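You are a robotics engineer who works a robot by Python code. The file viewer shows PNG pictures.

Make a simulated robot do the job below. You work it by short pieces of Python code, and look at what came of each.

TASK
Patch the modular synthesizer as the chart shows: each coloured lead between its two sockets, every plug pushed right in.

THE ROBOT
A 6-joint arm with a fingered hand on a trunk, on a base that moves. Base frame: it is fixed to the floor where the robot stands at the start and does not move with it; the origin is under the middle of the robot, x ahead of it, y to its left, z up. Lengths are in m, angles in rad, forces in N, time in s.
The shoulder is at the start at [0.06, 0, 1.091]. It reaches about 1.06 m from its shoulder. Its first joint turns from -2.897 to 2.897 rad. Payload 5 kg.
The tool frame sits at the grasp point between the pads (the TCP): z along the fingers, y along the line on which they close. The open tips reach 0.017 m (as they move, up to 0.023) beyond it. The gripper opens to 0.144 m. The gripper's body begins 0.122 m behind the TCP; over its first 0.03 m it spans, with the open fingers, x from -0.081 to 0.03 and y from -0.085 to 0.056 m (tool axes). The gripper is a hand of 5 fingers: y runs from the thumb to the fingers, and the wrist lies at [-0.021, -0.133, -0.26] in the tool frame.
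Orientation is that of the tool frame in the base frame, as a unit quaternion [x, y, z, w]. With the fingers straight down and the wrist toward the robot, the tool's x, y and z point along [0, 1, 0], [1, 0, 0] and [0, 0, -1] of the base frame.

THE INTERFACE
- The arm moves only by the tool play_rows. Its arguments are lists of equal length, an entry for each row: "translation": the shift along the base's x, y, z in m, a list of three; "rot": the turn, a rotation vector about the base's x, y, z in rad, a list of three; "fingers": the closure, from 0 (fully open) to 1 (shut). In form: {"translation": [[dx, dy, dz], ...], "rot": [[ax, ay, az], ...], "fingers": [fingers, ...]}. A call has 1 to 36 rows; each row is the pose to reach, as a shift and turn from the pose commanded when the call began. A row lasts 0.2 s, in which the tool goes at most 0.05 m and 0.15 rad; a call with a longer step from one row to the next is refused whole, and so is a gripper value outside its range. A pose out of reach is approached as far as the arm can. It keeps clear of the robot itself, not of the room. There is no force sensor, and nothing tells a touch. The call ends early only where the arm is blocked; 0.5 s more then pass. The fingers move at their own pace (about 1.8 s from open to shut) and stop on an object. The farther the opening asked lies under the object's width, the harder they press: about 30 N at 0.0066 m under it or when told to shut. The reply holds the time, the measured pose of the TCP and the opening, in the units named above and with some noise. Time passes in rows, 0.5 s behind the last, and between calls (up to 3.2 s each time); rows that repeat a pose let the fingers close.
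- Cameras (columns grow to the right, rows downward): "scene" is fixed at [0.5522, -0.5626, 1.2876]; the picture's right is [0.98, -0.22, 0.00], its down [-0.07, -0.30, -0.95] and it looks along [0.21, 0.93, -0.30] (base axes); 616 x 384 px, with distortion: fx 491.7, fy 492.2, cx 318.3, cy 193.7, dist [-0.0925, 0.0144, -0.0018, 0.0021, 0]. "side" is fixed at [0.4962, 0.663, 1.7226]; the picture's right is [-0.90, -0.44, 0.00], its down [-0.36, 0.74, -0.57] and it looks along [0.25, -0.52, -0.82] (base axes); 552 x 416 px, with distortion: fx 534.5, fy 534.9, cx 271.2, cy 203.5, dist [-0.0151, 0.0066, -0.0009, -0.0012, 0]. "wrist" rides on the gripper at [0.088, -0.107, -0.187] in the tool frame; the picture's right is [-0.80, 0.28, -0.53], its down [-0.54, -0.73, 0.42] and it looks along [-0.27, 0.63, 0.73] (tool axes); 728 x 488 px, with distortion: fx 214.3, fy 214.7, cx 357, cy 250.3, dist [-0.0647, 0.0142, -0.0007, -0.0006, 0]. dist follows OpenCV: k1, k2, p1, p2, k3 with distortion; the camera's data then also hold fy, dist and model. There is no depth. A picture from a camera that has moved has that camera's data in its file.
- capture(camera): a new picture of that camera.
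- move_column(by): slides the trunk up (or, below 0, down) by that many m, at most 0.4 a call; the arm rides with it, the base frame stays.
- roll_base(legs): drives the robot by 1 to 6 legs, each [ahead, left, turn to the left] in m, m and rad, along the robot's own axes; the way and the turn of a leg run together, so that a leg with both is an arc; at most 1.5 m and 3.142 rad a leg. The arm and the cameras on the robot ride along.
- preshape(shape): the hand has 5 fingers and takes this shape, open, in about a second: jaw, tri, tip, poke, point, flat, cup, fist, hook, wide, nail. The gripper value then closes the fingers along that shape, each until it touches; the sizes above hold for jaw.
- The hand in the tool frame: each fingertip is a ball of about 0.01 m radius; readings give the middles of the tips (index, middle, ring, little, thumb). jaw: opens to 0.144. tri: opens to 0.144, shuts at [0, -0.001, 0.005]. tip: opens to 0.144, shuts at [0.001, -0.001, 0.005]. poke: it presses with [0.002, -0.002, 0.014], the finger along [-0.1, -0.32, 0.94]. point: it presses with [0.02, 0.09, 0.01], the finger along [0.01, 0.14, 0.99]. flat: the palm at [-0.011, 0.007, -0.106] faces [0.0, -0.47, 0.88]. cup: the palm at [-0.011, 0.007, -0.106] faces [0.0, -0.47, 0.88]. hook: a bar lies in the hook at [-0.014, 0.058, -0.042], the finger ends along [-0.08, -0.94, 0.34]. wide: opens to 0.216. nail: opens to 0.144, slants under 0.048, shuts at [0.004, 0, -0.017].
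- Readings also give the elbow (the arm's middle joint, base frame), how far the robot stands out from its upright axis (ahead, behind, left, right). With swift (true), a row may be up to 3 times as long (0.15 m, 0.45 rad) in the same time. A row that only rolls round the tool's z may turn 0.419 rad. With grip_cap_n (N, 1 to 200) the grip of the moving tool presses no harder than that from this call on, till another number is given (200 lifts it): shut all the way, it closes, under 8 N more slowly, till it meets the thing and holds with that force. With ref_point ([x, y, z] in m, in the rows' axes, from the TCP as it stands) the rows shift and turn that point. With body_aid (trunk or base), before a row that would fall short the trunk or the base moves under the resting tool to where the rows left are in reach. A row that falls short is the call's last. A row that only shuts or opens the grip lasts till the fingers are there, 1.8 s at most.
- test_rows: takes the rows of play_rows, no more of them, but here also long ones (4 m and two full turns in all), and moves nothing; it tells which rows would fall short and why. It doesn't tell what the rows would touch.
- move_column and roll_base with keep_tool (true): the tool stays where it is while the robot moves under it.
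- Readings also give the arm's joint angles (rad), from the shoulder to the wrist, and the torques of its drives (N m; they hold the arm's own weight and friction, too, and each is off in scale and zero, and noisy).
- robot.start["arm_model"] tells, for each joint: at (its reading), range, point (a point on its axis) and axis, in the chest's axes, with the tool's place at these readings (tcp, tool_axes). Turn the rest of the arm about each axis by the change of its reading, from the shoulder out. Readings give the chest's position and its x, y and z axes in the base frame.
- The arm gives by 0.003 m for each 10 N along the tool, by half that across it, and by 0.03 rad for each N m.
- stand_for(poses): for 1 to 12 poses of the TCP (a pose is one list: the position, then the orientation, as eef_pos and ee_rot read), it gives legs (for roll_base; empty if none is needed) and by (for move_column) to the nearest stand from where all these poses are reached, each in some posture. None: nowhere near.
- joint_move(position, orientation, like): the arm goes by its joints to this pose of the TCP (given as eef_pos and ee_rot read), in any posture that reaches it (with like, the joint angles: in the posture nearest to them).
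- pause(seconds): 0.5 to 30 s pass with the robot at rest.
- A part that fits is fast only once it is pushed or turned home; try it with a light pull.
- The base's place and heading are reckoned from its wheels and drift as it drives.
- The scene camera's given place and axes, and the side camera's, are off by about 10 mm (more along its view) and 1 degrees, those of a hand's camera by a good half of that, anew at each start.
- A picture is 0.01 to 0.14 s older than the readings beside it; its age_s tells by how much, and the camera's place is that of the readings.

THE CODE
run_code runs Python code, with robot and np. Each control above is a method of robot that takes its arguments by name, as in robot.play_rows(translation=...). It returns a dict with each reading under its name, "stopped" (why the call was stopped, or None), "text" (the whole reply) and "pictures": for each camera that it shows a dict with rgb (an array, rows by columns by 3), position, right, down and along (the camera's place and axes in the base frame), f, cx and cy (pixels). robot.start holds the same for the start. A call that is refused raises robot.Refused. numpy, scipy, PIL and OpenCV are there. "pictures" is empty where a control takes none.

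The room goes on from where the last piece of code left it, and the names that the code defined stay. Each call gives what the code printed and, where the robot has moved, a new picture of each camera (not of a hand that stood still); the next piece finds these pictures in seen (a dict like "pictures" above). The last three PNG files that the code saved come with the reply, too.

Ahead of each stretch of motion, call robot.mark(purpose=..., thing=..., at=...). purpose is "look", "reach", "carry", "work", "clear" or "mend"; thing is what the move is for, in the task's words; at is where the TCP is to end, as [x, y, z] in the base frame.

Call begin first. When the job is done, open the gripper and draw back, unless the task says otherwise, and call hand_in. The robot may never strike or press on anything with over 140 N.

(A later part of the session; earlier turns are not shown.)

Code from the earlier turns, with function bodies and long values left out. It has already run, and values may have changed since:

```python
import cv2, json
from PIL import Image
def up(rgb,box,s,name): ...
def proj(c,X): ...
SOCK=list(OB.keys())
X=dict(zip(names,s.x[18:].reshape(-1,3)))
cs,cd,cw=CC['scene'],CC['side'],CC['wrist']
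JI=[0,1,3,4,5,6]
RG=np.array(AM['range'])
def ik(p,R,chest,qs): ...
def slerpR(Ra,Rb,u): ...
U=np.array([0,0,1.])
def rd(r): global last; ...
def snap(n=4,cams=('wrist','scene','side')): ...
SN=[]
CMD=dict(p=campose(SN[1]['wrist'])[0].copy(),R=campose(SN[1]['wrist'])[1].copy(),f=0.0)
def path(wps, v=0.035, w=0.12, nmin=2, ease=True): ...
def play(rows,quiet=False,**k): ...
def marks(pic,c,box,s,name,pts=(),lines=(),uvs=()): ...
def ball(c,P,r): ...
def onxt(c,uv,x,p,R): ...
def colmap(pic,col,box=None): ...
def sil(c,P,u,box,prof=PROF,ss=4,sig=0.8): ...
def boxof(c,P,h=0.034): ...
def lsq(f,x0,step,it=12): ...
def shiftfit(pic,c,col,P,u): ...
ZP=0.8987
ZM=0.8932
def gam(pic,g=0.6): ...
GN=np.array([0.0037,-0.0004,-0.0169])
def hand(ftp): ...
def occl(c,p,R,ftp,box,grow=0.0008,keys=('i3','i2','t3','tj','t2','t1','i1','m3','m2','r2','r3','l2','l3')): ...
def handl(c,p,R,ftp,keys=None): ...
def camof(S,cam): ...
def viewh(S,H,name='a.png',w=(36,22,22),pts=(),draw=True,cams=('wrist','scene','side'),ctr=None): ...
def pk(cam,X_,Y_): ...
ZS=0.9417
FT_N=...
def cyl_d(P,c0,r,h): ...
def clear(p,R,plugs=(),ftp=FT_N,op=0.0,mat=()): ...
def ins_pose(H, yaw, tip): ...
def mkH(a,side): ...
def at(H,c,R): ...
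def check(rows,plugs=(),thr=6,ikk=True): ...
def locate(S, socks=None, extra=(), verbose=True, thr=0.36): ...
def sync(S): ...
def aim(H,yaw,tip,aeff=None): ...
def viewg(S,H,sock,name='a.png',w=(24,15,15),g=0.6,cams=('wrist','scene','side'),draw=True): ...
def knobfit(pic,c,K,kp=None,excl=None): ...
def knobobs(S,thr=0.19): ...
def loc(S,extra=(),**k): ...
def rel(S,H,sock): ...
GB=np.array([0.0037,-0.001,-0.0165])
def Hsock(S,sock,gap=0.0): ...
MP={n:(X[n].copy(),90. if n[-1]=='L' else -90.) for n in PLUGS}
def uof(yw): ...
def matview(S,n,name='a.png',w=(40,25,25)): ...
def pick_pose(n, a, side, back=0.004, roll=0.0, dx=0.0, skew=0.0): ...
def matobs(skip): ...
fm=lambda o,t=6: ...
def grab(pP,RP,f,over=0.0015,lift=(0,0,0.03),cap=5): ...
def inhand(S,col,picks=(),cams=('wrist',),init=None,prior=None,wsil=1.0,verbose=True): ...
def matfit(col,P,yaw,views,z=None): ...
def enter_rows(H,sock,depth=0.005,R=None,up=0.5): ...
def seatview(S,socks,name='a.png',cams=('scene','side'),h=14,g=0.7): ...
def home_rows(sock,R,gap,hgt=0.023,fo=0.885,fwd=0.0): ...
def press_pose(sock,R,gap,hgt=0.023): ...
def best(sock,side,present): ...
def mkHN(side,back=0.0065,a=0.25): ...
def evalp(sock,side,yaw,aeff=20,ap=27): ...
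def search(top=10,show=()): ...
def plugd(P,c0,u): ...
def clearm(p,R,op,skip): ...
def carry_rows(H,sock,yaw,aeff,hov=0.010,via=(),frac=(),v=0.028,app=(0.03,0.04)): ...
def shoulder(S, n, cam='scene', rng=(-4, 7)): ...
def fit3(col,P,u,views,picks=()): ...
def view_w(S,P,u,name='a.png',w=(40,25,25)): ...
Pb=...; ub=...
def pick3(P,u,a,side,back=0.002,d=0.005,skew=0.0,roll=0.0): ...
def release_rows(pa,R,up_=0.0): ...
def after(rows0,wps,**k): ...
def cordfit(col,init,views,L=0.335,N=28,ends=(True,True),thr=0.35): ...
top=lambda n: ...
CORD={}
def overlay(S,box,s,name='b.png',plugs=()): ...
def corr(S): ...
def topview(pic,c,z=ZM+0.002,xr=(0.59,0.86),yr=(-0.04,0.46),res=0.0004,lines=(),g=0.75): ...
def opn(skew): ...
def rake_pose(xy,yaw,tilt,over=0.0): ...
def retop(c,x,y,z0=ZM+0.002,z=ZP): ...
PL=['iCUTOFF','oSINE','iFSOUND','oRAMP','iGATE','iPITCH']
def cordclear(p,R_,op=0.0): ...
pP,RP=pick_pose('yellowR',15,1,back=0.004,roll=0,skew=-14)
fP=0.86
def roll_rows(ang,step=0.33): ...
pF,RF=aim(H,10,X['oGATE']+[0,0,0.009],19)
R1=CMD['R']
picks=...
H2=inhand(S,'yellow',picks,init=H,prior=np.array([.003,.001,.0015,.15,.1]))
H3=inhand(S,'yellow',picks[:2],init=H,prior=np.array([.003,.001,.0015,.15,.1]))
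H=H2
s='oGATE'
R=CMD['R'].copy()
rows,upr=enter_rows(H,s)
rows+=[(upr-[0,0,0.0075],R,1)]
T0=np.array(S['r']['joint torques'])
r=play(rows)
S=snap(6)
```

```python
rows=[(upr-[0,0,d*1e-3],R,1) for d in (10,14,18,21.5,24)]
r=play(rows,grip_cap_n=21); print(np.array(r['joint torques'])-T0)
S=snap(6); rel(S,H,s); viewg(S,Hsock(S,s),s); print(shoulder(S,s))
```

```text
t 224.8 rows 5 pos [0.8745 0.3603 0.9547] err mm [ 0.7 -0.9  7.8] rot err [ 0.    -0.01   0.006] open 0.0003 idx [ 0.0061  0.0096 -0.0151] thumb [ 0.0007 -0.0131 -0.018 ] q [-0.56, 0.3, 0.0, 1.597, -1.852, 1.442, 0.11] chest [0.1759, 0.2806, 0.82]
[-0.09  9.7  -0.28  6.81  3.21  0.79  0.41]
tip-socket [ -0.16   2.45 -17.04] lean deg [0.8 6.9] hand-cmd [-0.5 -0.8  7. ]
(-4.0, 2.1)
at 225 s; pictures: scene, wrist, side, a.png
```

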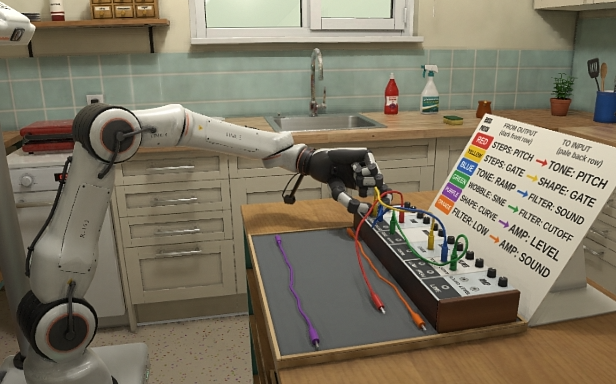

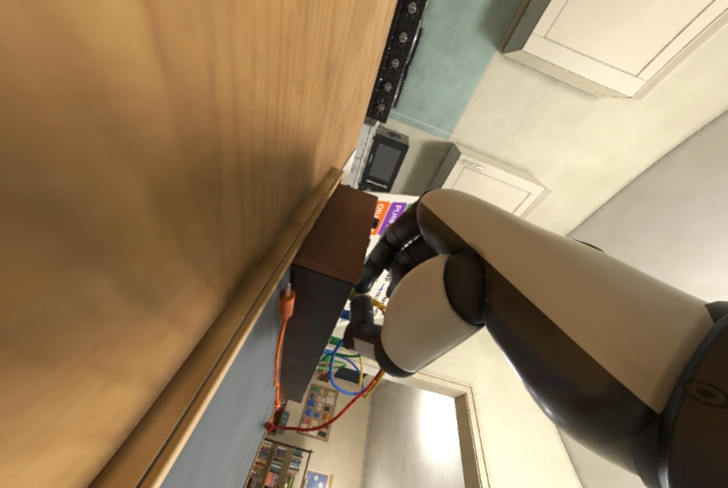

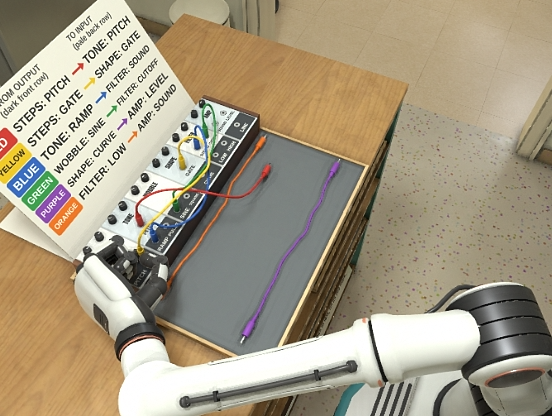

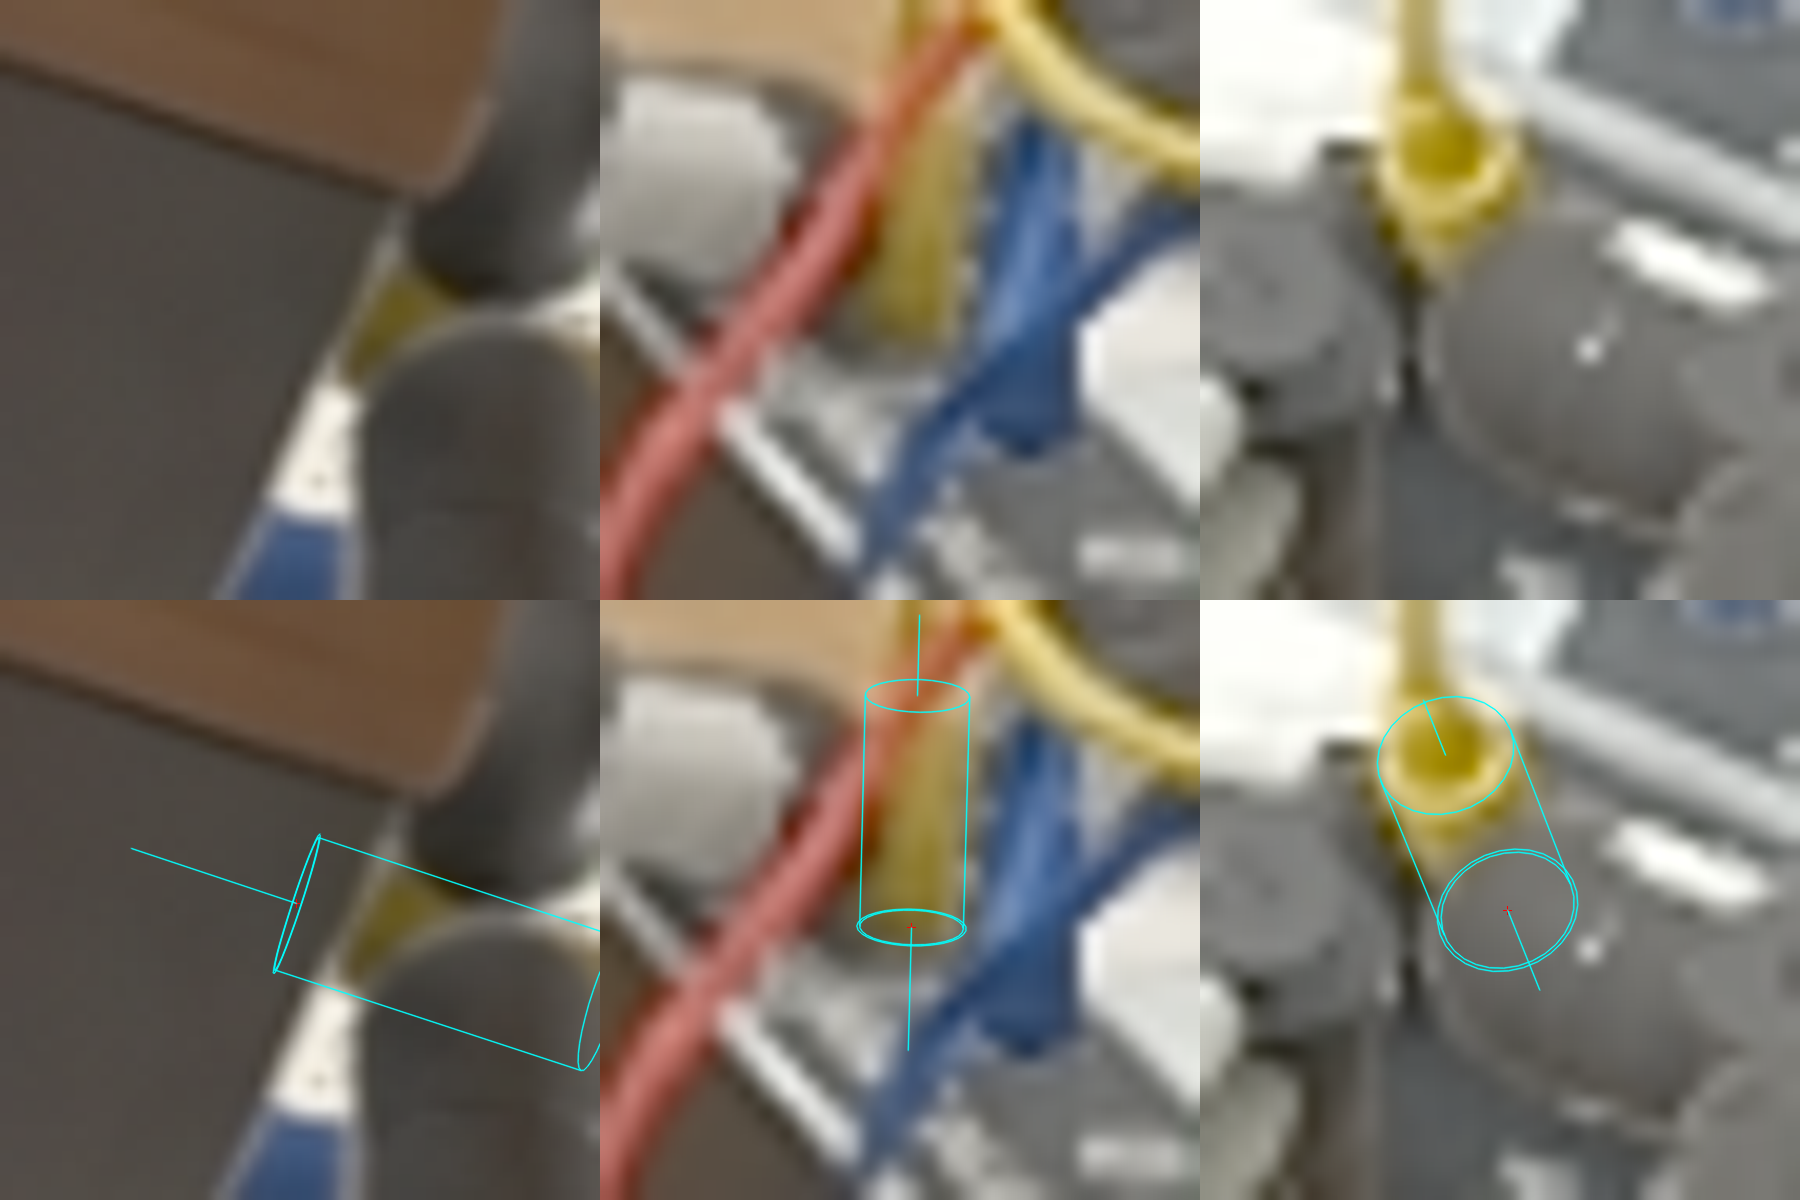

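```python
print(GB,GN)
for k,(a,b,r_) in hand(FT_N).items(): print(k,(a*1e3).round(0),(b*1e3).round(0),r_*1e3)
chp=np.array(last['chest position'])
for side in (1,-1):
  for skew in (-28,-14,0,14,28):
    for roll in (0,-8,8):
        p_,R_=pick_pose('redR',15 if side==1 else 0,side,0.004,roll,0,skew)
        best=None
        for q7 in (-2,0,2):
            q,e=ik(p_,R_,chp,[-0.3,0.2,0,1.5,0,1.5,q7])
            if best is None or e<best[1]: best=(q,e)
        print(side,skew,roll,fm(clearm(p_,R_,0.02,'redR'),12),fm(cordclear(p_,R_,0.02),12),best[0][JI].round(2),round(best[1],4))
```

```text
[ 0.0037 -0.001  -0.0165] [ 0.0037 -0.0004 -0.0169]
i3 [  4.  12. -16.] [  7.  34. -23.] 9.0
i2 [  7.  34. -23.] [ 11.  54. -52.] 9.5
i1 [ 11.  54. -52.] [  12.   44. -108.] 10.5
t3 [  3. -14. -18.] [  3. -48. -28.] 10.200000000000001
tj [  3. -48. -28.] [  3. -48. -28.] 12.0
t2 [  3. -48. -28.] [  6. -56. -75.] 11.5
t1 [  4. -51. -90.] [  -2.  -42. -126.] 20.0
m3 [-12.  -5. -72.] [-14.   4. -46.] 9.0
m2 [-14.   4. -46.] [-15.  45. -46.] 9.5
m1 [-15.  45. -46.] [ -13.   50. -115.] 10.5
r3 [-35. -10. -83.] [-37.   0. -57.] 9.0
r2 [-37.   0. -57.] [-39.  36. -50.] 9.5
r1 [-39.  36. -50.] [ -40.   42. -118.] 10.0
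l3 [-51. -11. -92.] [-54.   0. -68.] 9.0
l2 [-54.   0. -68.] [-60.  25. -64.] 9.0
l1 [-60.  25. -64.] [ -65.   30. -117.] 10.0
palmA [  12.   35. -115.] [   8.  -60. -170.] 20.0
palmB [ -62.   22. -120.] [ -50.  -60. -170.] 20.0
wrist [ -21.  -80. -190.] [ -21. -133. -260.] 52.0
cam [  88. -106. -187.] [  95. -122. -205.] 20.0
1 -28 0 {'orangeR': (-0.1, 't3'), 'mat': (1.4, 't3'), 'case': (-10.6, 't2')} {'blue': (-16.4, 'palmB'), 'red': (-3.2, 'r2'), 'yellow': (-4.6, 't2')} [ 0.22  0.61  0.97 -1.41  2.86  2.11] 0.0708
1 -28 -8 {'orangeR': (6.3, 't3'), 'mat': (-0.7, 'i3'), 'case': (-5.2, 't2')} {'blue': (-7.8, 'palmB'), 'red': (-6.2, 'l1'), 'yellow': (2.1, 't2')} [ 0.22  0.62  0.9  -1.42  2.86  2.14] 0.0399
1 -28 8 {'orangeR': (-5.0, 't3'), 'mat': (-0.9, 't3'), 'case': (-16.0, 't2')} {'blue': (-17.9, 'palmB'), 'green': (6.9, 'wrist'), 'red': (-0.1, 'r2'), 'yellow': (-12.6, 't1')} [ 0.23  0.6   1.03 -1.41  2.86  2.08] 0.103
1 -14 0 {'orangeR': (-0.9, 't3'), 'mat': (1.4, 't3'), 'case': (-13.5, 't2')} {'blue': (-6.3, 'wrist'), 'red': (-6.2, 'l2'), 'yellow': (4.3, 'wrist')} [ 0.18  0.61  0.98 -1.56  2.86  1.87] 0.0565
1 -14 -8 {'orangeR': (5.3, 't3'), 'mat': (-0.7, 'i3'), 'case': (-7.9, 't2')} {'blue': (5.5, 'palmB'), 'red': (-5.6, 'l2')} [ 0.18  0.61  0.91 -1.54  2.86  1.9 ] 0.026
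1 -14 8 {'orangeR': (-5.5, 't3'), 'mat': (-0.9, 't3'), 'case': (-18.5, 't2')} {'blue': (-16.4, 'palmB'), 'red': (-4.7, 'l2'), 'yellow': (-13.0, 'wrist')} [ 0.17  0.6   1.04 -1.58  2.86  1.84] 0.0881
1 0 0 {'orangeR': (3.0, 't3'), 'mat': (1.4, 't3'), 'case': (-12.7, 't2')} {'blue': (-1.1, 'wrist'), 'red': (0.1, 'l3')} [ 0.14  0.61  0.97 -1.69  2.86  1.64] 0.0349
1 0 -8 {'orangeR': (7.6, 't3'), 'mat': (-0.7, 'i3'), 'case': (-7.4, 'tj')} {'blue': (11.9, 'wrist'), 'red': (2.7, 'l3')} [ 0.15  0.61  0.91 -1.64  2.86  1.66] 0.0065
1 0 8 {'orangeR': (0.7, 't3'), 'mat': (-0.9, 't3'), 'case': (-18.2, 't2')} {'blue': (-8.6, 'wrist'), 'red': (-0.4, 'l2'), 'yellow': (-3.5, 'wrist')} [ 0.13  0.6   1.04 -1.74  2.86  1.61] 0.0641
1 14 0 {'orangeR': (10.4, 't3'), 'mat': (1.4, 't3'), 'case': (-8.7, 't2')} {'blue': (5.3, 'wrist'), 'red': (10.4, 'r2')} [ 0.1   0.61  0.95 -1.8   2.86  1.41] 0.0073
1 14 -8 {'mat': (-0.7, 'i3'), 'case': (-4.4, 'tj')} {} [ 0.12  0.53  1.03 -1.46  2.57  1.71] 0.0
1 14 8 {'orangeR': (9.3, 't3'), 'mat': (-0.9, 't3'), 'case': (-14.0, 't2')} {'blue': (-0.4, 'wrist'), 'red': (8.1, 'r2')} [ 0.08  0.61  1.01 -1.87  2.86  1.39] 0.0328
1 28 0 {'mat': (1.4, 't3'), 'case': (-0.8, 't2')} {'blue': (11.7, 'wrist'), 'red': (9.5, 't3')} [ 0.07  0.51  1.1  -1.56  2.5   1.55] 0.0
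1 28 -8 {'mat': (-0.7, 'i3'), 'case': (1.7, 'tj')} {'red': (9.3, 't3')} [ 0.11  0.42  1.19 -1.32  2.28  1.73] 0.0
1 28 8 {'mat': (-0.9, 't3'), 'case': (-6.2, 't2')} {'blue': (2.7, 'wrist'), 'red': (8.6, 'wrist')} [ 0.05  0.6   1.   -1.9   2.78  1.26] 0.0
-1 -28 0 {'orangeR': (-1.0, 'i2'), 'mat': (0.4, 'i3'), 'case': (-12.2, 'i1')} {'red': (10.6, 't3'), 'yellow': (-1.5, 'i1')} [ 0.35 -0.02  1.75 -0.32  0.89 -0.1 ] 0.0
-1 -28 -8 {'orangeR': (-6.1, 'i2'), 'mat': (-1.6, 'i3'), 'case': (-16.0, 'i1')} {'red': (10.3, 't3'), 'yellow': (-4.6, 'i1')} [ 0.36  0.08  1.6  -0.36  1.12 -0.19] 0.0
-1 -28 8 {'orangeR': (5.8, 'i3'), 'mat': (-1.6, 't3'), 'case': (-3.8, 'i2')} {'red': (10.9, 't3'), 'yellow': (0.1, 'i1')} [ 0.34 -0.11  1.89 -0.31  0.67  0.02] 0.0
-1 -14 0 {'orangeR': (-1.5, 'i3'), 'mat': (0.4, 'i3'), 'case': (-14.0, 'i1')} {'yellow': (2.7, 'm1')} [ 0.42  0.    1.73 -0.06  0.91 -0.55] 0.0
-1 -14 -8 {'orangeR': (-6.0, 'i3'), 'mat': (-1.6, 'i3'), 'case': (-19.6, 'i1')} {'yellow': (-2.8, 'r1')} [ 0.41  0.1   1.58 -0.19  1.14 -0.55] 0.0
-1 -14 8 {'orangeR': (4.9, 'i3'), 'mat': (-1.6, 't3'), 'case': (-5.9, 'i2')} {'yellow': (6.1, 'm1')} [ 0.44 -0.08  1.87  0.11  0.7  -0.59] 0.0
-1 0 0 {'orangeR': (3.5, 'i3'), 'mat': (0.4, 'i3'), 'case': (-14.0, 'i1')} {'yellow': (-3.6, 'r1')} [ 0.48  0.05  1.67  0.13  1.03 -0.97] 0.0
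-1 0 -8 {'orangeR': (1.7, 'i3'), 'mat': (-1.6, 'i3'), 'case': (-19.3, 'i1')} {'yellow': (-8.6, 'r1')} [ 0.45  0.14  1.53 -0.07  1.21 -0.91] 0.0
-1 0 8 {'orangeR': (7.7, 'i3'), 'mat': (-1.6, 't3'), 'case': (-5.6, 'i2')} {'yellow': (3.8, 'r1')} [ 0.52 -0.02  1.8   0.36  0.87 -1.1 ] 0.0
-1 14 0 {'orangeR': (11.3, 'i3'), 'mat': (0.4, 'i3'), 'case': (-10.8, 'i1')} {'yellow': (-3.0, 'r1')} [ 0.53  0.12  1.59  0.21  1.2  -1.33] 0.0
-1 14 -8 {'orangeR': (10.4, 'i3'), 'mat': (-1.6, 'i3'), 'case': (-14.8, 'i1')} {'yellow': (-6.3, 'r1')} [ 0.48  0.19  1.46  0.    1.34 -1.24] 0.0
-1 14 8 {'mat': (-1.6, 't3'), 'case': (-2.5, 'i1')} {'yellow': (-0.2, 'r1')} [ 0.58  0.06  1.71  0.43  1.1  -1.47] 0.0
-1 28 0 {'mat': (0.4, 'i3'), 'case': (-3.8, 'r1')} {'red': (10.1, 'i3'), 'yellow': (-1.0, 'l1')} [ 0.56  0.21  1.49  0.21  1.4  -1.64] 0.0
-1 28 -8 {'mat': (-1.6, 'i3'), 'case': (-8.5, 'r1')} {'red': (10.4, 'i3'), 'yellow': (-4.9, 'l1')} [ 0.5   0.26  1.38  0.02  1.49 -1.55] 0.0
-1 28 8 {'mat': (-1.6, 't3'), 'case': (0.9, 'r1')} {'red': (9.7, 'i3'), 'yellow': (3.1, 'r1')} [ 0.61  0.17  1.58  0.41  1.35 -1.77] 0.0
at 225 s; pictures: none, as the robot has not moved
```

```python
def iks(p,R,chest,seeds=None):
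    out=[]
    for q5 in (-1.5,0,1.5):
        for q6 in (1.5,-1.5):
            for q7 in (-2,0,2):
                q,e=ik(p,R,chest,[0.2,0.2,0,1.5,q5,q6,q7])
                if e<1e-4 and not any(np.abs(q-o).max()<0.05 for o in out): out.append(q)
    return out
print(RG.round(2))
for xy in ((0.70,0.15),(0.70,0.22),(0.664,0.02),(0.75,0.05)):
    print(xy)
    for hy in (60,75,90,105,120,150,180,195,210,240):
        MP['tmp']=(np.array([*xy,ZP]),hy+90); p_,R_=pick_pose('tmp',15,1)
        print('  ',hy,[q[JI].round(2).tolist() for q in iks(p_,R_,chp)])
del MP['tmp']
```

```text
[[-2.86  2.86]
 [-1.47  2.06]
 [ 0.    0.  ]
 [ 0.03  2.57]
 [-2.86  2.86]
 [-2.86  2.86]
 [-3.    3.  ]]
(0.7, 0.15)
   60 [[0.55, 0.31, 1.38, -0.07, 2.09, -2.22], [0.55, 0.31, 1.38, -1.78, -2.09, 2.35]]
   75 [[0.5, 0.41, 1.24, -0.28, 2.35, -2.53], [0.5, 0.41, 1.24, -1.68, -2.35, 2.36]]
   90 [[0.44, 0.5, 1.12, -0.58, 2.64, -2.92], [0.44, 0.5, 1.12, -1.52, -2.64, 2.42]]
   105 []
   120 []
   150 []
   180 []
   195 [[0.01, 0.35, 1.33, -1.58, 2.72, 1.71], [0.01, 0.35, 1.33, -2.39, -2.72, 0.91]]
   210 [[-0.03, 0.24, 1.48, -1.44, 2.42, 1.76], [-0.03, 0.24, 1.48, -2.73, -2.42, 0.47]]
   240 [[-0.07, 0.01, 1.75, -1.29, 1.93, 1.69]]
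(0.7, 0.22)
   60 [[0.43, 0.22, 1.51, 0.03, 1.96, -2.07], [0.43, 0.22, 1.51, -1.84, -1.96, 2.34]]
   75 [[0.39, 0.32, 1.37, -0.15, 2.19, -2.36], [0.39, 0.32, 1.37, -1.75, -2.19, 2.32]]
   90 [[0.33, 0.41, 1.25, -0.38, 2.44, -2.69], [0.33, 0.41, 1.25, -1.64, -2.44, 2.34]]
   105 [[0.27, 0.48, 1.15, -1.47, -2.75, 2.42]]
   120 []
   150 []
   180 []
   195 []
   210 [[-0.16, 0.26, 1.45, -1.48, 2.56, 1.78], [-0.16, 0.26, 1.45, -2.57, -2.56, 0.69]]
   240 [[-0.22, 0.04, 1.72, -1.32, 2.06, 1.73]]
(0.664, 0.02)
   60 [[0.76, 0.48, 1.15, -0.31, 2.39, -2.55], [0.76, 0.48, 1.15, -1.64, -2.4, 2.4]]
   75 [[0.71, 0.57, 1.01, -0.65, 2.74, -2.99], [0.71, 0.57, 1.01, -1.43, -2.74, 2.52]]
   90 []
   105 []
   120 []
   150 []
   180 [[0.29, 0.4, 1.26, -1.63, 2.76, 1.65], [0.29, 0.4, 1.26, -2.37, -2.76, 0.91]]
   195 [[0.25, 0.29, 1.41, -1.46, 2.43, 1.73], [0.25, 0.29, 1.41, -2.74, -2.43, 0.45]]
   210 [[0.23, 0.17, 1.56, -1.36, 2.16, 1.72]]
   240 [[0.23, -0.06, 1.83, -1.21, 1.67, 1.58]]
(0.75, 0.05)
   60 [[0.64, 0.66, 0.87, -0.27, 2.41, -2.39], [0.64, 0.66, 0.87, -1.58, -2.41, 2.58]]
   75 []
   90 []
   105 []
   120 []
   150 []
   180 []
   195 [[0.17, 0.55, 1.04, -1.71, 2.75, 1.48], [0.17, 0.55, 1.04, -2.46, -2.75, 0.73]]
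   210 [[0.14, 0.41, 1.24, -1.47, 2.35, 1.62], [0.14, 0.41, 1.24, -2.86, -2.35, 0.24]]
   240 [[0.14, 0.16, 1.58, -1.25, 1.78, 1.59]]
at 225 s; pictures: none, as the robot has not moved
```

```python
PL=PL+['oGATE'] if 'oGATE' not in PL else PL
S0=SN[-4]
print([ (i,s_['r']['clock']) for i,s_ in enumerate(SN)][-6:])
Sa=[s_ for s_ in SN if abs(s_['r']['clock']-214.8)<0.5][-1]
a=topview(Sa['side'],cd); b=topview(S['scene'],cs)
Image.fromarray(np.concatenate([a,b],0)).save('a.png')
m=colmap(Sa['side'],'orange')
OC=[]
for y in np.arange(0.05,0.37,0.015):
    xs=np.arange(0.78,0.84,0.0003); uv=proj(cd,np.c_[xs,0*xs+y,0*xs+ZM+0.002]).astype(np.float32)
    v=cv2.remap(m.astype(np.float32),uv[None,:,0].copy(),uv[None,:,1].copy(),cv2.INTER_LINEAR)[0]; v=np.clip(v-0.5*v.max(),0,None)
    OC.append((round((v@xs)/v.sum(),4),round(y,3)))
print([(float(a),float(b)) for a,b in OC])
```

```text
[(78, 214.8), (79, 214.8), (80, 218.6), (81, 221.6), (82, 223.3), (83, 224.8)]
[(0.8258, 0.05), (0.8267, 0.065), (0.7978, 0.08), (0.8034, 0.095), (0.823, 0.11), (0.8226, 0.125), (0.8236, 0.14), (0.8263, 0.155), (0.8271, 0.17), (0.8185, 0.185), (0.8192, 0.2), (0.8189, 0.215), (0.8193, 0.23), (0.8205, 0.245), (0.8207, 0.26), (0.8201, 0.275), (0.8198, 0.29), (0.8216, 0.305), (0.8244, 0.32), (0.826, 0.335), (0.8264, 0.35), (0.8255, 0.365)]
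at 225 s; pictures: a.png
```

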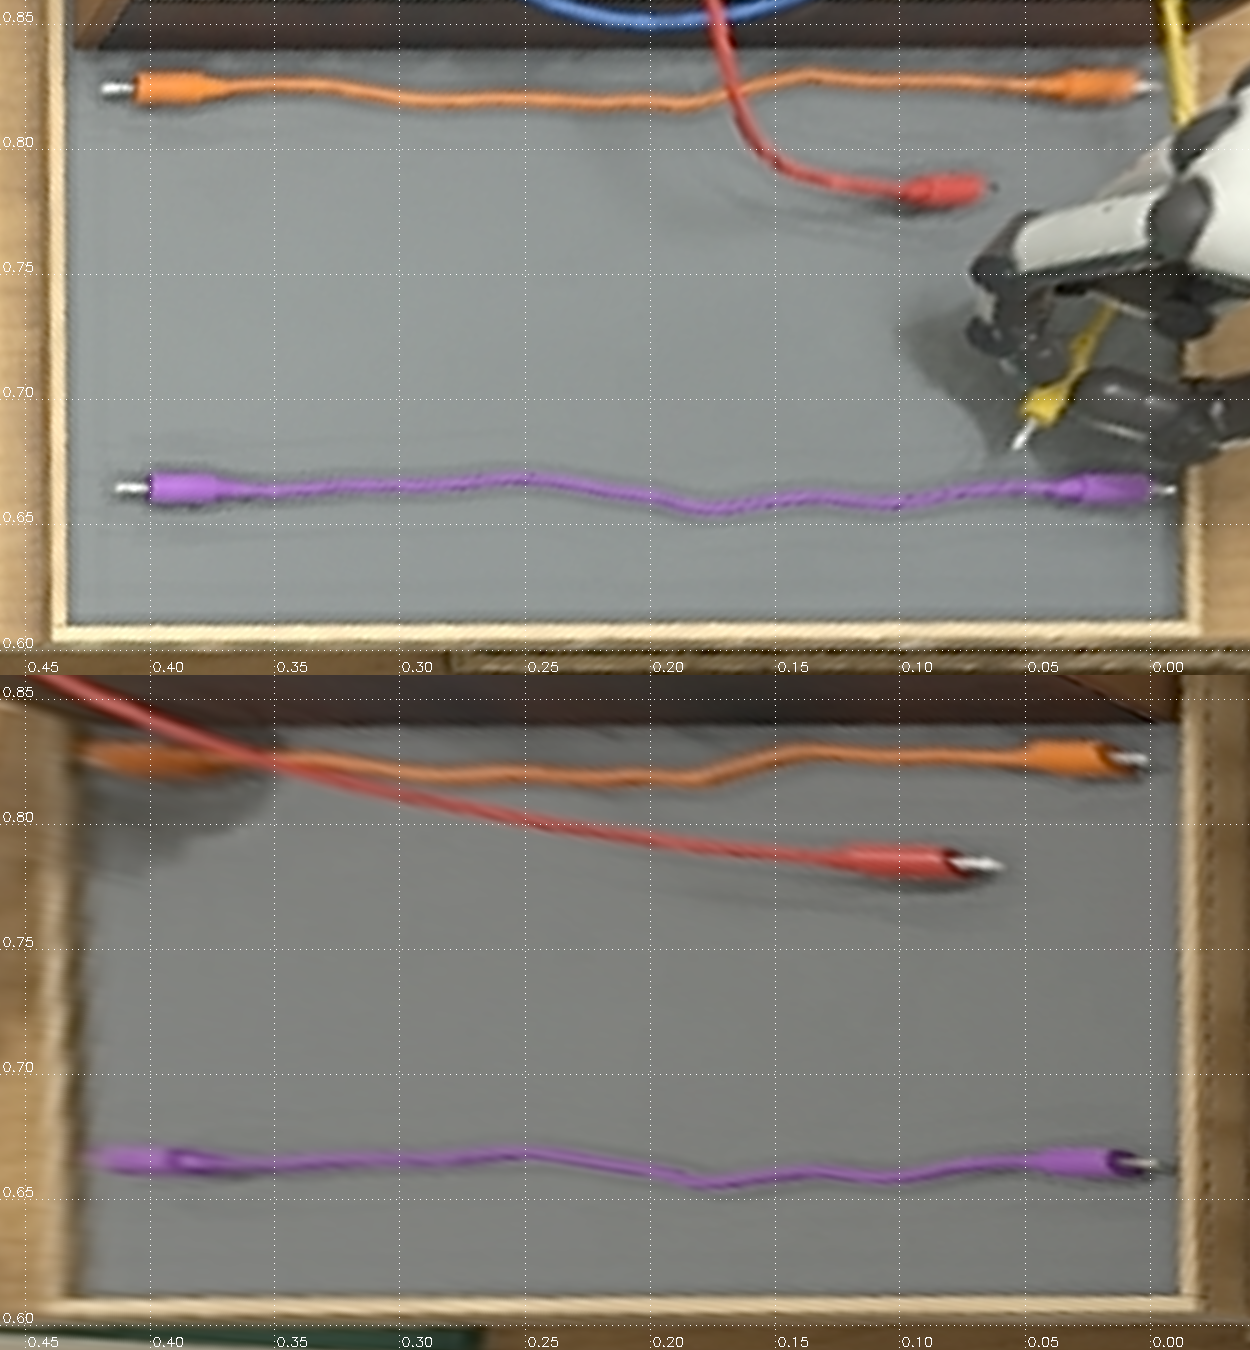

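```python
import time
V=[(S['scene'],cs),(S['side'],cd)]
mm=lambda L:np.array(L)*1e-3+[0,0,ZS]
CORD['yellow']=cordfit('yellow',[top('iGATE')]+list(mm([[910,168,62],[890,150,76],[866,150,74],[853,175,78],[853,220,84],[858,270,84],[864,320,76],[869,360,60]]))+[top('oGATE')],V,L=0.325)
CORD['blue']=cordfit('blue',CORD['blue'],V,L=0.325)
CORD['red']=cordfit('red',CORD['red'],V,L=0.325,ends=(True,False))
for k,v in CORD.items(): print(k,((v[::2]-[0,0,ZS])*1e3).round(0).tolist())
a=marks(dict(rgb=gam(S['scene'],0.8)),cs,(330,160,500,320),6,None,lines=list(CORD.values())); b=marks(dict(rgb=gam(S['side'],0.8)),cd,(120,100,290,260),6,None,lines=list(CORD.values()))
Image.fromarray(np.concatenate([a,b],1)).save('b.png')
P_,yw=MP['redR']; u_=uof(yw)*np.cos(0.21)-U*np.sin(0.21)
PR,uR=fit3('red',P_,u_,V); view_w(S,PR,uR,w=(0,18,18))
```

```text
yellow len 0.328
blue len 0.319
red len 0.323
blue [[911.0, 123.0, 35.0], [906.0, 124.0, 59.0], [893.0, 133.0, 76.0], [875.0, 147.0, 84.0], [859.0, 165.0, 83.0], [846.0, 185.0, 78.0], [834.0, 203.0, 68.0], [826.0, 218.0, 52.0], [824.0, 235.0, 36.0], [827.0, 254.0, 23.0], [834.0, 275.0, 15.0], [847.0, 294.0, 12.0], [862.0, 311.0, 14.0], [871.0, 329.0, 25.0]]
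green [[911.0, 90.0, 35.0], [915.0, 85.0, 57.0], [917.0, 66.0, 61.0], [910.0, 58.0, 43.0], [900.0, 69.0, 25.0], [892.0, 87.0, 12.0], [884.0, 108.0, 5.0], [877.0, 130.0, 3.0], [871.0, 152.0, 7.0], [866.0, 173.0, 16.0], [862.0, 192.0, 28.0], [858.0, 212.0, 39.0], [860.0, 234.0, 44.0], [868.0, 254.0, 42.0]]
red [[910.0, 316.0, 35.0], [906.0, 309.0, 57.0], [893.0, 296.0, 71.0], [875.0, 282.0, 78.0], [855.0, 269.0, 78.0], [836.0, 256.0, 71.0], [819.0, 243.0, 61.0], [803.0, 230.0, 48.0], [789.0, 217.0, 34.0], [781.0, 202.0, 18.0], [778.0, 184.0, 2.0], [777.0, 164.0, -11.0], [777.0, 142.0, -21.0], [779.0, 120.0, -31.0]]
yellow [[911.0, 176.0, 35.0], [910.0, 174.0, 59.0], [897.0, 170.0, 80.0], [877.0, 166.0, 90.0], [854.0, 172.0, 84.0], [838.0, 189.0, 78.0], [832.0, 212.0, 78.0], [834.0, 236.0, 78.0], [840.0, 260.0, 78.0], [846.0, 283.0, 78.0], [852.0, 307.0, 77.0], [858.0, 330.0, 73.0], [865.0, 352.0, 65.0], [870.0, 367.0, 47.0]]
centre [0.7816 0.0873 0.9015] h 8.3 yaw -83.3 pitch -15.4 tip h 1.2 rms 0.08
at 225 s; pictures: a.png
```

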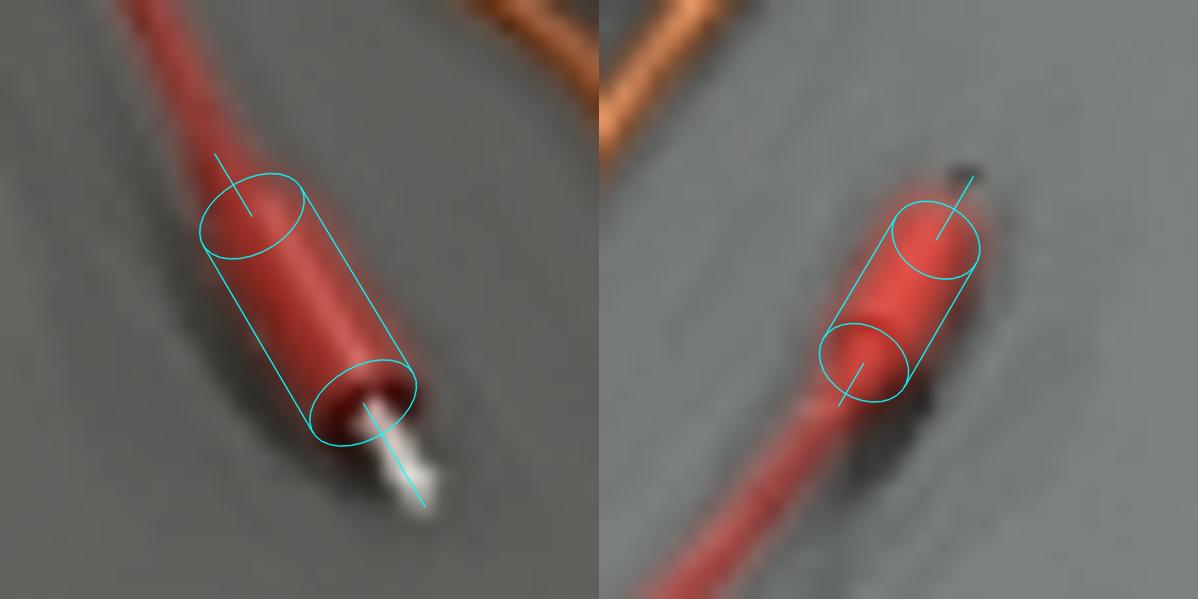

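```python
import linecache
print(pP,fP,np.round(RP,3))
for i,s_ in enumerate(SN):
    print(i,s_['r']['clock'],np.round(s_['p'],4).tolist(),s_['r']['opening'],s_['ft'][[0,4]].tolist(),'tilt',np.degrees(np.arcsin(s_['R'][2,0])).round(1),'roll',np.degrees(np.arcsin(s_['R'][2,1])).round(1)) if s_['p'][2]<0.935 else None
```

```text
[0.7018 0.0504 0.8871] 0.86 [[-0.853  0.469 -0.229]
 [ 0.453  0.883  0.122]
 [ 0.259  0.    -0.966]]
3 12.3 [0.6671, 0.3805, 0.9091] 0.0101 [[0.0015, 0.016, 0.0057], [0.0007, -0.0159, 0.0042]] tilt 40.2 roll -0.0
4 13.6 [0.6654, 0.3811, 0.9112] 0.0 [[0.0027, 0.001, 0.0041], [0.0012, -0.0132, 0.0053]] tilt 40.2 roll 0.1
7 25.1 [0.6658, 0.3789, 0.9075] 0.0148 [[0.0025, 0.0159, 0.0048], [0.0004, -0.0171, 0.0033]] tilt 44.0 roll -0.3
8 26.4 [0.6658, 0.3791, 0.9078] 0.0 [[0.0018, 0.008, 0.0059], [0.0025, -0.0132, 0.0054]] tilt 44.1 roll -0.1
9 26.4 [0.6658, 0.3791, 0.9078] 0.0 [[0.0018, 0.008, 0.0059], [0.0025, -0.0132, 0.0054]] tilt 44.1 roll -0.1
10 27.9 [0.6658, 0.3757, 0.9307] 0.0 [[0.0018, 0.0047, 0.0065], [-0.0002, -0.0078, 0.0043]] tilt 44.0 roll -0.2
11 32.3 [0.7576, 0.398, 0.9141] 0.0195 [[0.0034, 0.0186, -0.0159], [0.0034, -0.022, -0.0181]] tilt 30.2 roll -0.1
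12 33.9 [0.7576, 0.398, 0.8919] 0.0189 [[0.0034, 0.0186, -0.0159], [0.0029, -0.0203, -0.0187]] tilt 30.0 roll 0.3
13 35.4 [0.7585, 0.3978, 0.8908] 0.0045 [[0.0054, 0.0112, -0.0166], [0.0033, -0.0161, -0.0169]] tilt 30.0 roll 0.6
14 36.8 [0.7583, 0.3972, 0.9141] 0.0031 [[0.0041, 0.0118, -0.0156], [0.0023, -0.0138, -0.0177]] tilt 30.1 roll 0.0
24 55.3 [0.7541, 0.0072, 0.9124] 0.0175 [[0.004, 0.0189, -0.016], [0.0028, -0.0201, -0.0168]] tilt -30.0 roll -0.6
25 59.5 [0.7544, 0.0114, 0.9209] 0.0 [[0.0048, 0.0094, -0.0152], [0.0032, -0.0099, -0.0179]] tilt -30.2 roll -0.1
26 64.2 [0.7502, 0.0107, 0.889] 0.006 [[0.0056, 0.0135, -0.0157], [0.0029, -0.0137, -0.0179]] tilt -15.9 roll -1.1
27 65.5 [0.7499, 0.0132, 0.9097] 0.0059 [[0.0056, 0.0135, -0.0157], [0.0029, -0.0137, -0.0179]] tilt -15.8 roll -1.0
29 75.0 [0.7673, 0.2341, 0.9151] 0.0178 [[0.0045, 0.0199, -0.0157], [0.0025, -0.0206, -0.0179]] tilt 12.3 roll 0.1
30 77.6 [0.7673, 0.2353, 0.8878] 0.0058 [[0.0051, 0.0118, -0.0156], [0.0022, -0.0142, -0.0175]] tilt 12.1 roll -0.3
31 79.7 [0.7642, 0.2341, 0.9165] 0.0028 [[0.0042, 0.0107, -0.0163], [0.0023, -0.0122, -0.0182]] tilt 12.0 roll -0.2
41 100.3 [0.6341, 0.3944, 0.9134] 0.0207 [[0.0035, 0.0212, -0.016], [0.0023, -0.0218, -0.0179]] tilt 14.3 roll 1.8
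42 104.0 [0.6378, 0.3947, 0.8878] 0.0036 [[0.005, 0.0109, -0.0163], [0.0026, -0.0144, -0.0179]] tilt 14.2 roll 2.0
43 105.2 [0.6461, 0.3821, 0.9193] 0.0032 [[0.005, 0.0109, -0.0163], [0.0032, -0.0146, -0.018]] tilt 14.2 roll 1.8
51 119.9 [0.6527, 0.0261, 0.9212] 0.0203 [[0.0039, 0.0209, -0.0159], [0.0025, -0.0221, -0.0175]] tilt -4.1 roll -0.4
52 125.7 [0.6659, 0.0375, 0.9261] 0.0019 [[0.0052, 0.0097, -0.0147], [0.0034, -0.014, -0.0177]] tilt -4.1 roll -0.5
57 139.6 [0.7008, 0.3821, 0.9132] 0.0217 [[0.0039, 0.0212, -0.0162], [0.003, -0.022, -0.0182]] tilt 16.0 roll -3.1
58 145.0 [0.7079, 0.3719, 0.9201] 0.0044 [[0.0048, 0.0114, -0.016], [0.0023, -0.0127, -0.0197]] tilt 16.0 roll -3.1
62 157.8 [0.8262, 0.3324, 0.906] 0.0003 [[0.0051, 0.0075, -0.0147], [0.0031, -0.0101, -0.0181]] tilt -39.0 roll -0.1
63 160.3 [0.7623, 0.3315, 0.8947] 0.0003 [[0.0052, 0.0068, -0.0155], [0.0031, -0.0101, -0.0181]] tilt -38.7 roll -0.0
64 163.9 [0.7164, 0.385, 0.9103] 0.0174 [[0.0043, 0.0194, -0.0149], [0.0029, -0.0198, -0.0185]] tilt 15.9 roll -1.5
65 169.1 [0.7322, 0.3785, 0.9192] 0.0022 [[0.0057, 0.0101, -0.0152], [0.0028, -0.0138, -0.0186]] tilt 16.5 roll -1.5
74 196.7 [0.6982, 0.0141, 0.9133] 0.02 [[0.0035, 0.0197, -0.0164], [0.0034, -0.0215, -0.0178]] tilt -17.0 roll 0.3
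75 201.8 [0.7028, 0.0285, 0.9215] 0.0039 [[0.0047, 0.0108, -0.0158], [0.0018, -0.0155, -0.0174]] tilt -16.7 roll -0.0
76 206.4 [0.7007, 0.0505, 0.9241] 0.0197 [[0.0035, 0.0215, -0.0149], [0.0026, -0.0215, -0.0182]] tilt 2.1 roll 0.2
77 210.6 [0.7014, 0.0516, 0.9104] 0.0197 [[0.0035, 0.0215, -0.0149], [0.0026, -0.0215, -0.0182]] tilt 15.4 roll 0.4
78 214.8 [0.7031, 0.0618, 0.9177] 0.0013 [[0.0046, 0.01, -0.0151], [0.0029, -0.0148, -0.0177]] tilt 8.6 roll -0.2
79 214.8 [0.7031, 0.0618, 0.9177] 0.0013 [[0.0046, 0.01, -0.0151], [0.0029, -0.0148, -0.0177]] tilt 8.6 roll -0.2
at 225 s; pictures: none, as the robot has not moved
```

```python
ks=[k for k in linecache.cache if not k.endswith('.py')]
print(len(ks),ks[:3],ks[-3:])
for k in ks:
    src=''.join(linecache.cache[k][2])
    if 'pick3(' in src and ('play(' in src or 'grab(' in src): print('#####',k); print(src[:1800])
```

```text
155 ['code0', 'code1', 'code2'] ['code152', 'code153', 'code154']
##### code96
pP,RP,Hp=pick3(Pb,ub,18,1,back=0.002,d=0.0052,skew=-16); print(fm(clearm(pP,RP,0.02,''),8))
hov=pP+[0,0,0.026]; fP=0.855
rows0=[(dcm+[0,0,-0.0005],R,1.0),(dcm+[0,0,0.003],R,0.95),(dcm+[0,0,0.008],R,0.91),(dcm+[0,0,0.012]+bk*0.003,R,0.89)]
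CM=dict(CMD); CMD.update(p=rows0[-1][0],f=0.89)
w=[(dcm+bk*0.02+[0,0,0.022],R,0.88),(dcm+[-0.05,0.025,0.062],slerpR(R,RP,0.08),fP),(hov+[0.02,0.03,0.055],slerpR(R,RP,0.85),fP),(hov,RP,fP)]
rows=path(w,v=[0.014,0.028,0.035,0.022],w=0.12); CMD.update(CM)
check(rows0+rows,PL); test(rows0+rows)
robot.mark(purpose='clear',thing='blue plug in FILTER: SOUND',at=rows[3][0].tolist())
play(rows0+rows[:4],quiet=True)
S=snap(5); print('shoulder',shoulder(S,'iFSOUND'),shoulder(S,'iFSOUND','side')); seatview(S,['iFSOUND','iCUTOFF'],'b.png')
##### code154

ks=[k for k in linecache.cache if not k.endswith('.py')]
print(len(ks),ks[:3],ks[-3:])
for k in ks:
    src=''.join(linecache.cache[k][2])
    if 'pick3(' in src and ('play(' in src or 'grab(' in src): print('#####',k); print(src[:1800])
at 225 s; pictures: none, as the robot has not moved
```

```python
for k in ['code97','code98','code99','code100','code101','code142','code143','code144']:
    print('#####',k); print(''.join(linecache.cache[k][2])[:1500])
print(Pb,ub)
```

```text
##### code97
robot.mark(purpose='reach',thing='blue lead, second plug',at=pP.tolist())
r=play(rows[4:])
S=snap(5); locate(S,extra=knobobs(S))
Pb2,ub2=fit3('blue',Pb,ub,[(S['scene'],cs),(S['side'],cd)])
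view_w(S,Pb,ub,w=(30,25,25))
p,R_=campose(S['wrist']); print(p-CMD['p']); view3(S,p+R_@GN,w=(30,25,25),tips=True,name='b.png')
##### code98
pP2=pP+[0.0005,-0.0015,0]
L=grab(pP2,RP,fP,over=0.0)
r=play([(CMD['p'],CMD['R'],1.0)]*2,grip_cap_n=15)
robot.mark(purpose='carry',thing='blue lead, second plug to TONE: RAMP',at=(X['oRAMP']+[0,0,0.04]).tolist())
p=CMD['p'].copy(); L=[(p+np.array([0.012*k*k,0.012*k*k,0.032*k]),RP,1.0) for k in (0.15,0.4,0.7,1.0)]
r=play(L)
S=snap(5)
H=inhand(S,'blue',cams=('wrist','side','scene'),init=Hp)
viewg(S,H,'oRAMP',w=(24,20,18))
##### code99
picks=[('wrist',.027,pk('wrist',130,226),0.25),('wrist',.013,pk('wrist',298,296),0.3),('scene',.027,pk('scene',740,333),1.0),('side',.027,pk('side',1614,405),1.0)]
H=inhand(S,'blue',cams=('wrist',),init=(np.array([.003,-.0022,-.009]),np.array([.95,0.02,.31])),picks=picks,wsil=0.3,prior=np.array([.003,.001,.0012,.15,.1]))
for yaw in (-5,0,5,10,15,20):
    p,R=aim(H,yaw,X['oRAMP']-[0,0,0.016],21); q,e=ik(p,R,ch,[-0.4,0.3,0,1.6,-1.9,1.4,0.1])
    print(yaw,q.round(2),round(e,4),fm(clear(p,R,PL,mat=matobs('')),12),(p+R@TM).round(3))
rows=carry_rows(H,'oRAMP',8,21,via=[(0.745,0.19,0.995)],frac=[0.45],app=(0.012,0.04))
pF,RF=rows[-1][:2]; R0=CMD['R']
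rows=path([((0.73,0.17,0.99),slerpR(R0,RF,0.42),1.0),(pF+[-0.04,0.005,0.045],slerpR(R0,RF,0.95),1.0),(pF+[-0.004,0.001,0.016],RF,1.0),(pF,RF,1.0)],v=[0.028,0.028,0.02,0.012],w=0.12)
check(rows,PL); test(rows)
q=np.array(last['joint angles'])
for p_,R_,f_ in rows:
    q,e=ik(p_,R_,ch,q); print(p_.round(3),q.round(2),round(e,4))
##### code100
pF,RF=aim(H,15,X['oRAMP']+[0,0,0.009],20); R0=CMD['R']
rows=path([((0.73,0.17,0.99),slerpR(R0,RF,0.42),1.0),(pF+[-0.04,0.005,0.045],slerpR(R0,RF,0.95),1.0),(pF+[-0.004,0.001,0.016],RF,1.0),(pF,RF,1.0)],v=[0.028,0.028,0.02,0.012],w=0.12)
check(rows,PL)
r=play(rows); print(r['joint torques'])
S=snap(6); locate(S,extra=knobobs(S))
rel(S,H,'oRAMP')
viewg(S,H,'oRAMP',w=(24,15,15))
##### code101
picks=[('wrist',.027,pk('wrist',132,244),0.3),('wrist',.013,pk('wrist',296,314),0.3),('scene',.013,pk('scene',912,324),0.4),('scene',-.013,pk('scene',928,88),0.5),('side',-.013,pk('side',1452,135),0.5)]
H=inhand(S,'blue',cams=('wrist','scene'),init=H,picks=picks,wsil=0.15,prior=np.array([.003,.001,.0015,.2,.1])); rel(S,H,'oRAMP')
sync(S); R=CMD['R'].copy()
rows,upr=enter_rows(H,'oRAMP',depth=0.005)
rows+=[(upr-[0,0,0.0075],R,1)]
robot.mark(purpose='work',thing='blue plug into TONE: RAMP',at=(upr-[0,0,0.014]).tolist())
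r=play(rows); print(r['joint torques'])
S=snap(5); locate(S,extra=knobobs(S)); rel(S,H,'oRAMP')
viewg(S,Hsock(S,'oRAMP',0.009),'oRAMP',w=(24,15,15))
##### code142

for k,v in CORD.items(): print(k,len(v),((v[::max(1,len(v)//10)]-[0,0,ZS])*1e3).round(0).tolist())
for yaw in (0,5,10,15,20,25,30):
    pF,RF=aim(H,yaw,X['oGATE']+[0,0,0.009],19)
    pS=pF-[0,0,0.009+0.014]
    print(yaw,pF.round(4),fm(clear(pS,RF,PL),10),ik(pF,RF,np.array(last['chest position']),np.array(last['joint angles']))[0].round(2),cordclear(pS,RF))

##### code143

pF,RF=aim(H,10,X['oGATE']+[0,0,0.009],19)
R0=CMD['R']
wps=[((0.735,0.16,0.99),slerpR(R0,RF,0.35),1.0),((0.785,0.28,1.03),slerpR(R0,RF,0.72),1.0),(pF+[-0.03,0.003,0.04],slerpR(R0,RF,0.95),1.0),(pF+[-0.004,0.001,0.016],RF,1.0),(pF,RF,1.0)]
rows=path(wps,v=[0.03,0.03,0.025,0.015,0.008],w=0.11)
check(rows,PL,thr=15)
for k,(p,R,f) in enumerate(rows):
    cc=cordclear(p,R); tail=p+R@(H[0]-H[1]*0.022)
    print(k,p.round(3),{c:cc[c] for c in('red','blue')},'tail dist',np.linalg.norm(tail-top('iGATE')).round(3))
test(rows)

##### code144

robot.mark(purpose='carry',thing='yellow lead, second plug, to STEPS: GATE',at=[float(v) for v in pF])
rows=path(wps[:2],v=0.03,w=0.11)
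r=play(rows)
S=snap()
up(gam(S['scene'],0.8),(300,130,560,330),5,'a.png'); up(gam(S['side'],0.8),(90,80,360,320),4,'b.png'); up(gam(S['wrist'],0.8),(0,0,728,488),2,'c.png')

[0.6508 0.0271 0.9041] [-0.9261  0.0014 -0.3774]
at 225 s; pictures: none, as the robot has not moved
```

```python
yw=np.radians(-84.5); pt=np.radians(14); uR=np.array([np.cos(yw)*np.cos(pt),np.sin(yw)*np.cos(pt),-np.sin(pt)])
MP['redR']=(PR,-84.5)
for skew in (16,20,24,28):
    for roll in (0,-3,-6):
        pP,RP,Hp=pick3(PR,uR,17,1,back=0.003,d=0.0045,skew=skew,roll=roll)
        print(skew,roll,pP.round(4),fm(clearm(pP,RP,0.018,'redR'),12),fm(cordclear(pP,RP,0.018),15),[q[JI].round(2).tolist() for q in iks(pP,RP,chp) if q[5]>0])
```

```text
16 0 [0.7789 0.0912 0.89  ] {'mat': (4.0, 'i3'), 'case': (-5.9, 't2')} {'blue': (4.2, 'wrist'), 'red': (11.2, 't3'), 'yellow': (2.6, 'wrist')} []
16 -3 [0.7795 0.0914 0.8899] {'mat': (2.8, 'i3'), 'case': (-3.3, 't2')} {'blue': (11.8, 'wrist'), 'red': (11.1, 't3'), 'yellow': (10.9, 'wrist')} []
16 -6 [0.7801 0.0917 0.8899] {'mat': (1.6, 'i3'), 'case': (-1.3, 't2')} {'red': (11.0, 't3')} []
20 0 [0.7787 0.091  0.89  ] {'mat': (4.0, 'i3'), 'case': (-4.0, 't2')} {'blue': (4.9, 'wrist'), 'red': (9.9, 't3'), 'yellow': (3.4, 'wrist')} []
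20 -3 [0.7792 0.0913 0.8899] {'mat': (2.8, 'i3'), 'case': (-1.6, 't2')} {'blue': (12.7, 'wrist'), 'red': (9.8, 't3'), 'yellow': (11.6, 'wrist')} []
20 -6 [0.7798 0.0915 0.8899] {'mat': (1.6, 'i3'), 'case': (0.4, 't2')} {'red': (9.7, 't3')} [[0.18, 0.58, 0.92, -1.61, 2.79, 1.21]]
24 0 [0.7784 0.0908 0.89  ] {'mat': (4.0, 'i3'), 'case': (-2.0, 't2')} {'blue': (6.2, 'wrist'), 'red': (8.5, 't3'), 'yellow': (4.5, 'wrist')} []
24 -3 [0.7789 0.0911 0.8899] {'mat': (2.8, 'i3'), 'case': (0.3, 't2')} {'blue': (14.2, 'wrist'), 'red': (8.4, 't3'), 'yellow': (12.6, 'wrist')} [[0.16, 0.6, 0.91, -1.7, 2.82, 1.11]]
24 -6 [0.7795 0.0914 0.8899] {'mat': (1.6, 'i3'), 'case': (2.3, 't2')} {'red': (8.3, 't3')} [[0.17, 0.56, 0.96, -1.53, 2.67, 1.25]]
28 0 [0.7782 0.0906 0.89  ] {'mat': (4.0, 'i3'), 'case': (0.4, 't2')} {'blue': (8.1, 'wrist'), 'red': (7.1, 't3'), 'yellow': (5.8, 'wrist')} [[0.14, 0.6, 0.92, -1.77, 2.83, 1.04]]
28 -3 [0.7787 0.0909 0.8899] {'mat': (2.8, 'i3'), 'case': (2.5, 't2')} {'red': (7.0, 't3'), 'yellow': (14.0, 'wrist')} [[0.15, 0.57, 0.96, -1.6, 2.69, 1.17]]
28 -6 [0.7792 0.0913 0.8899] {'mat': (1.6, 'i3'), 'case': (4.5, 't2')} {'red': (7.0, 't3')} [[0.16, 0.53, 1.0, -1.47, 2.57, 1.28]]
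at 225 s; pictures: none, as the robot has not moved
```

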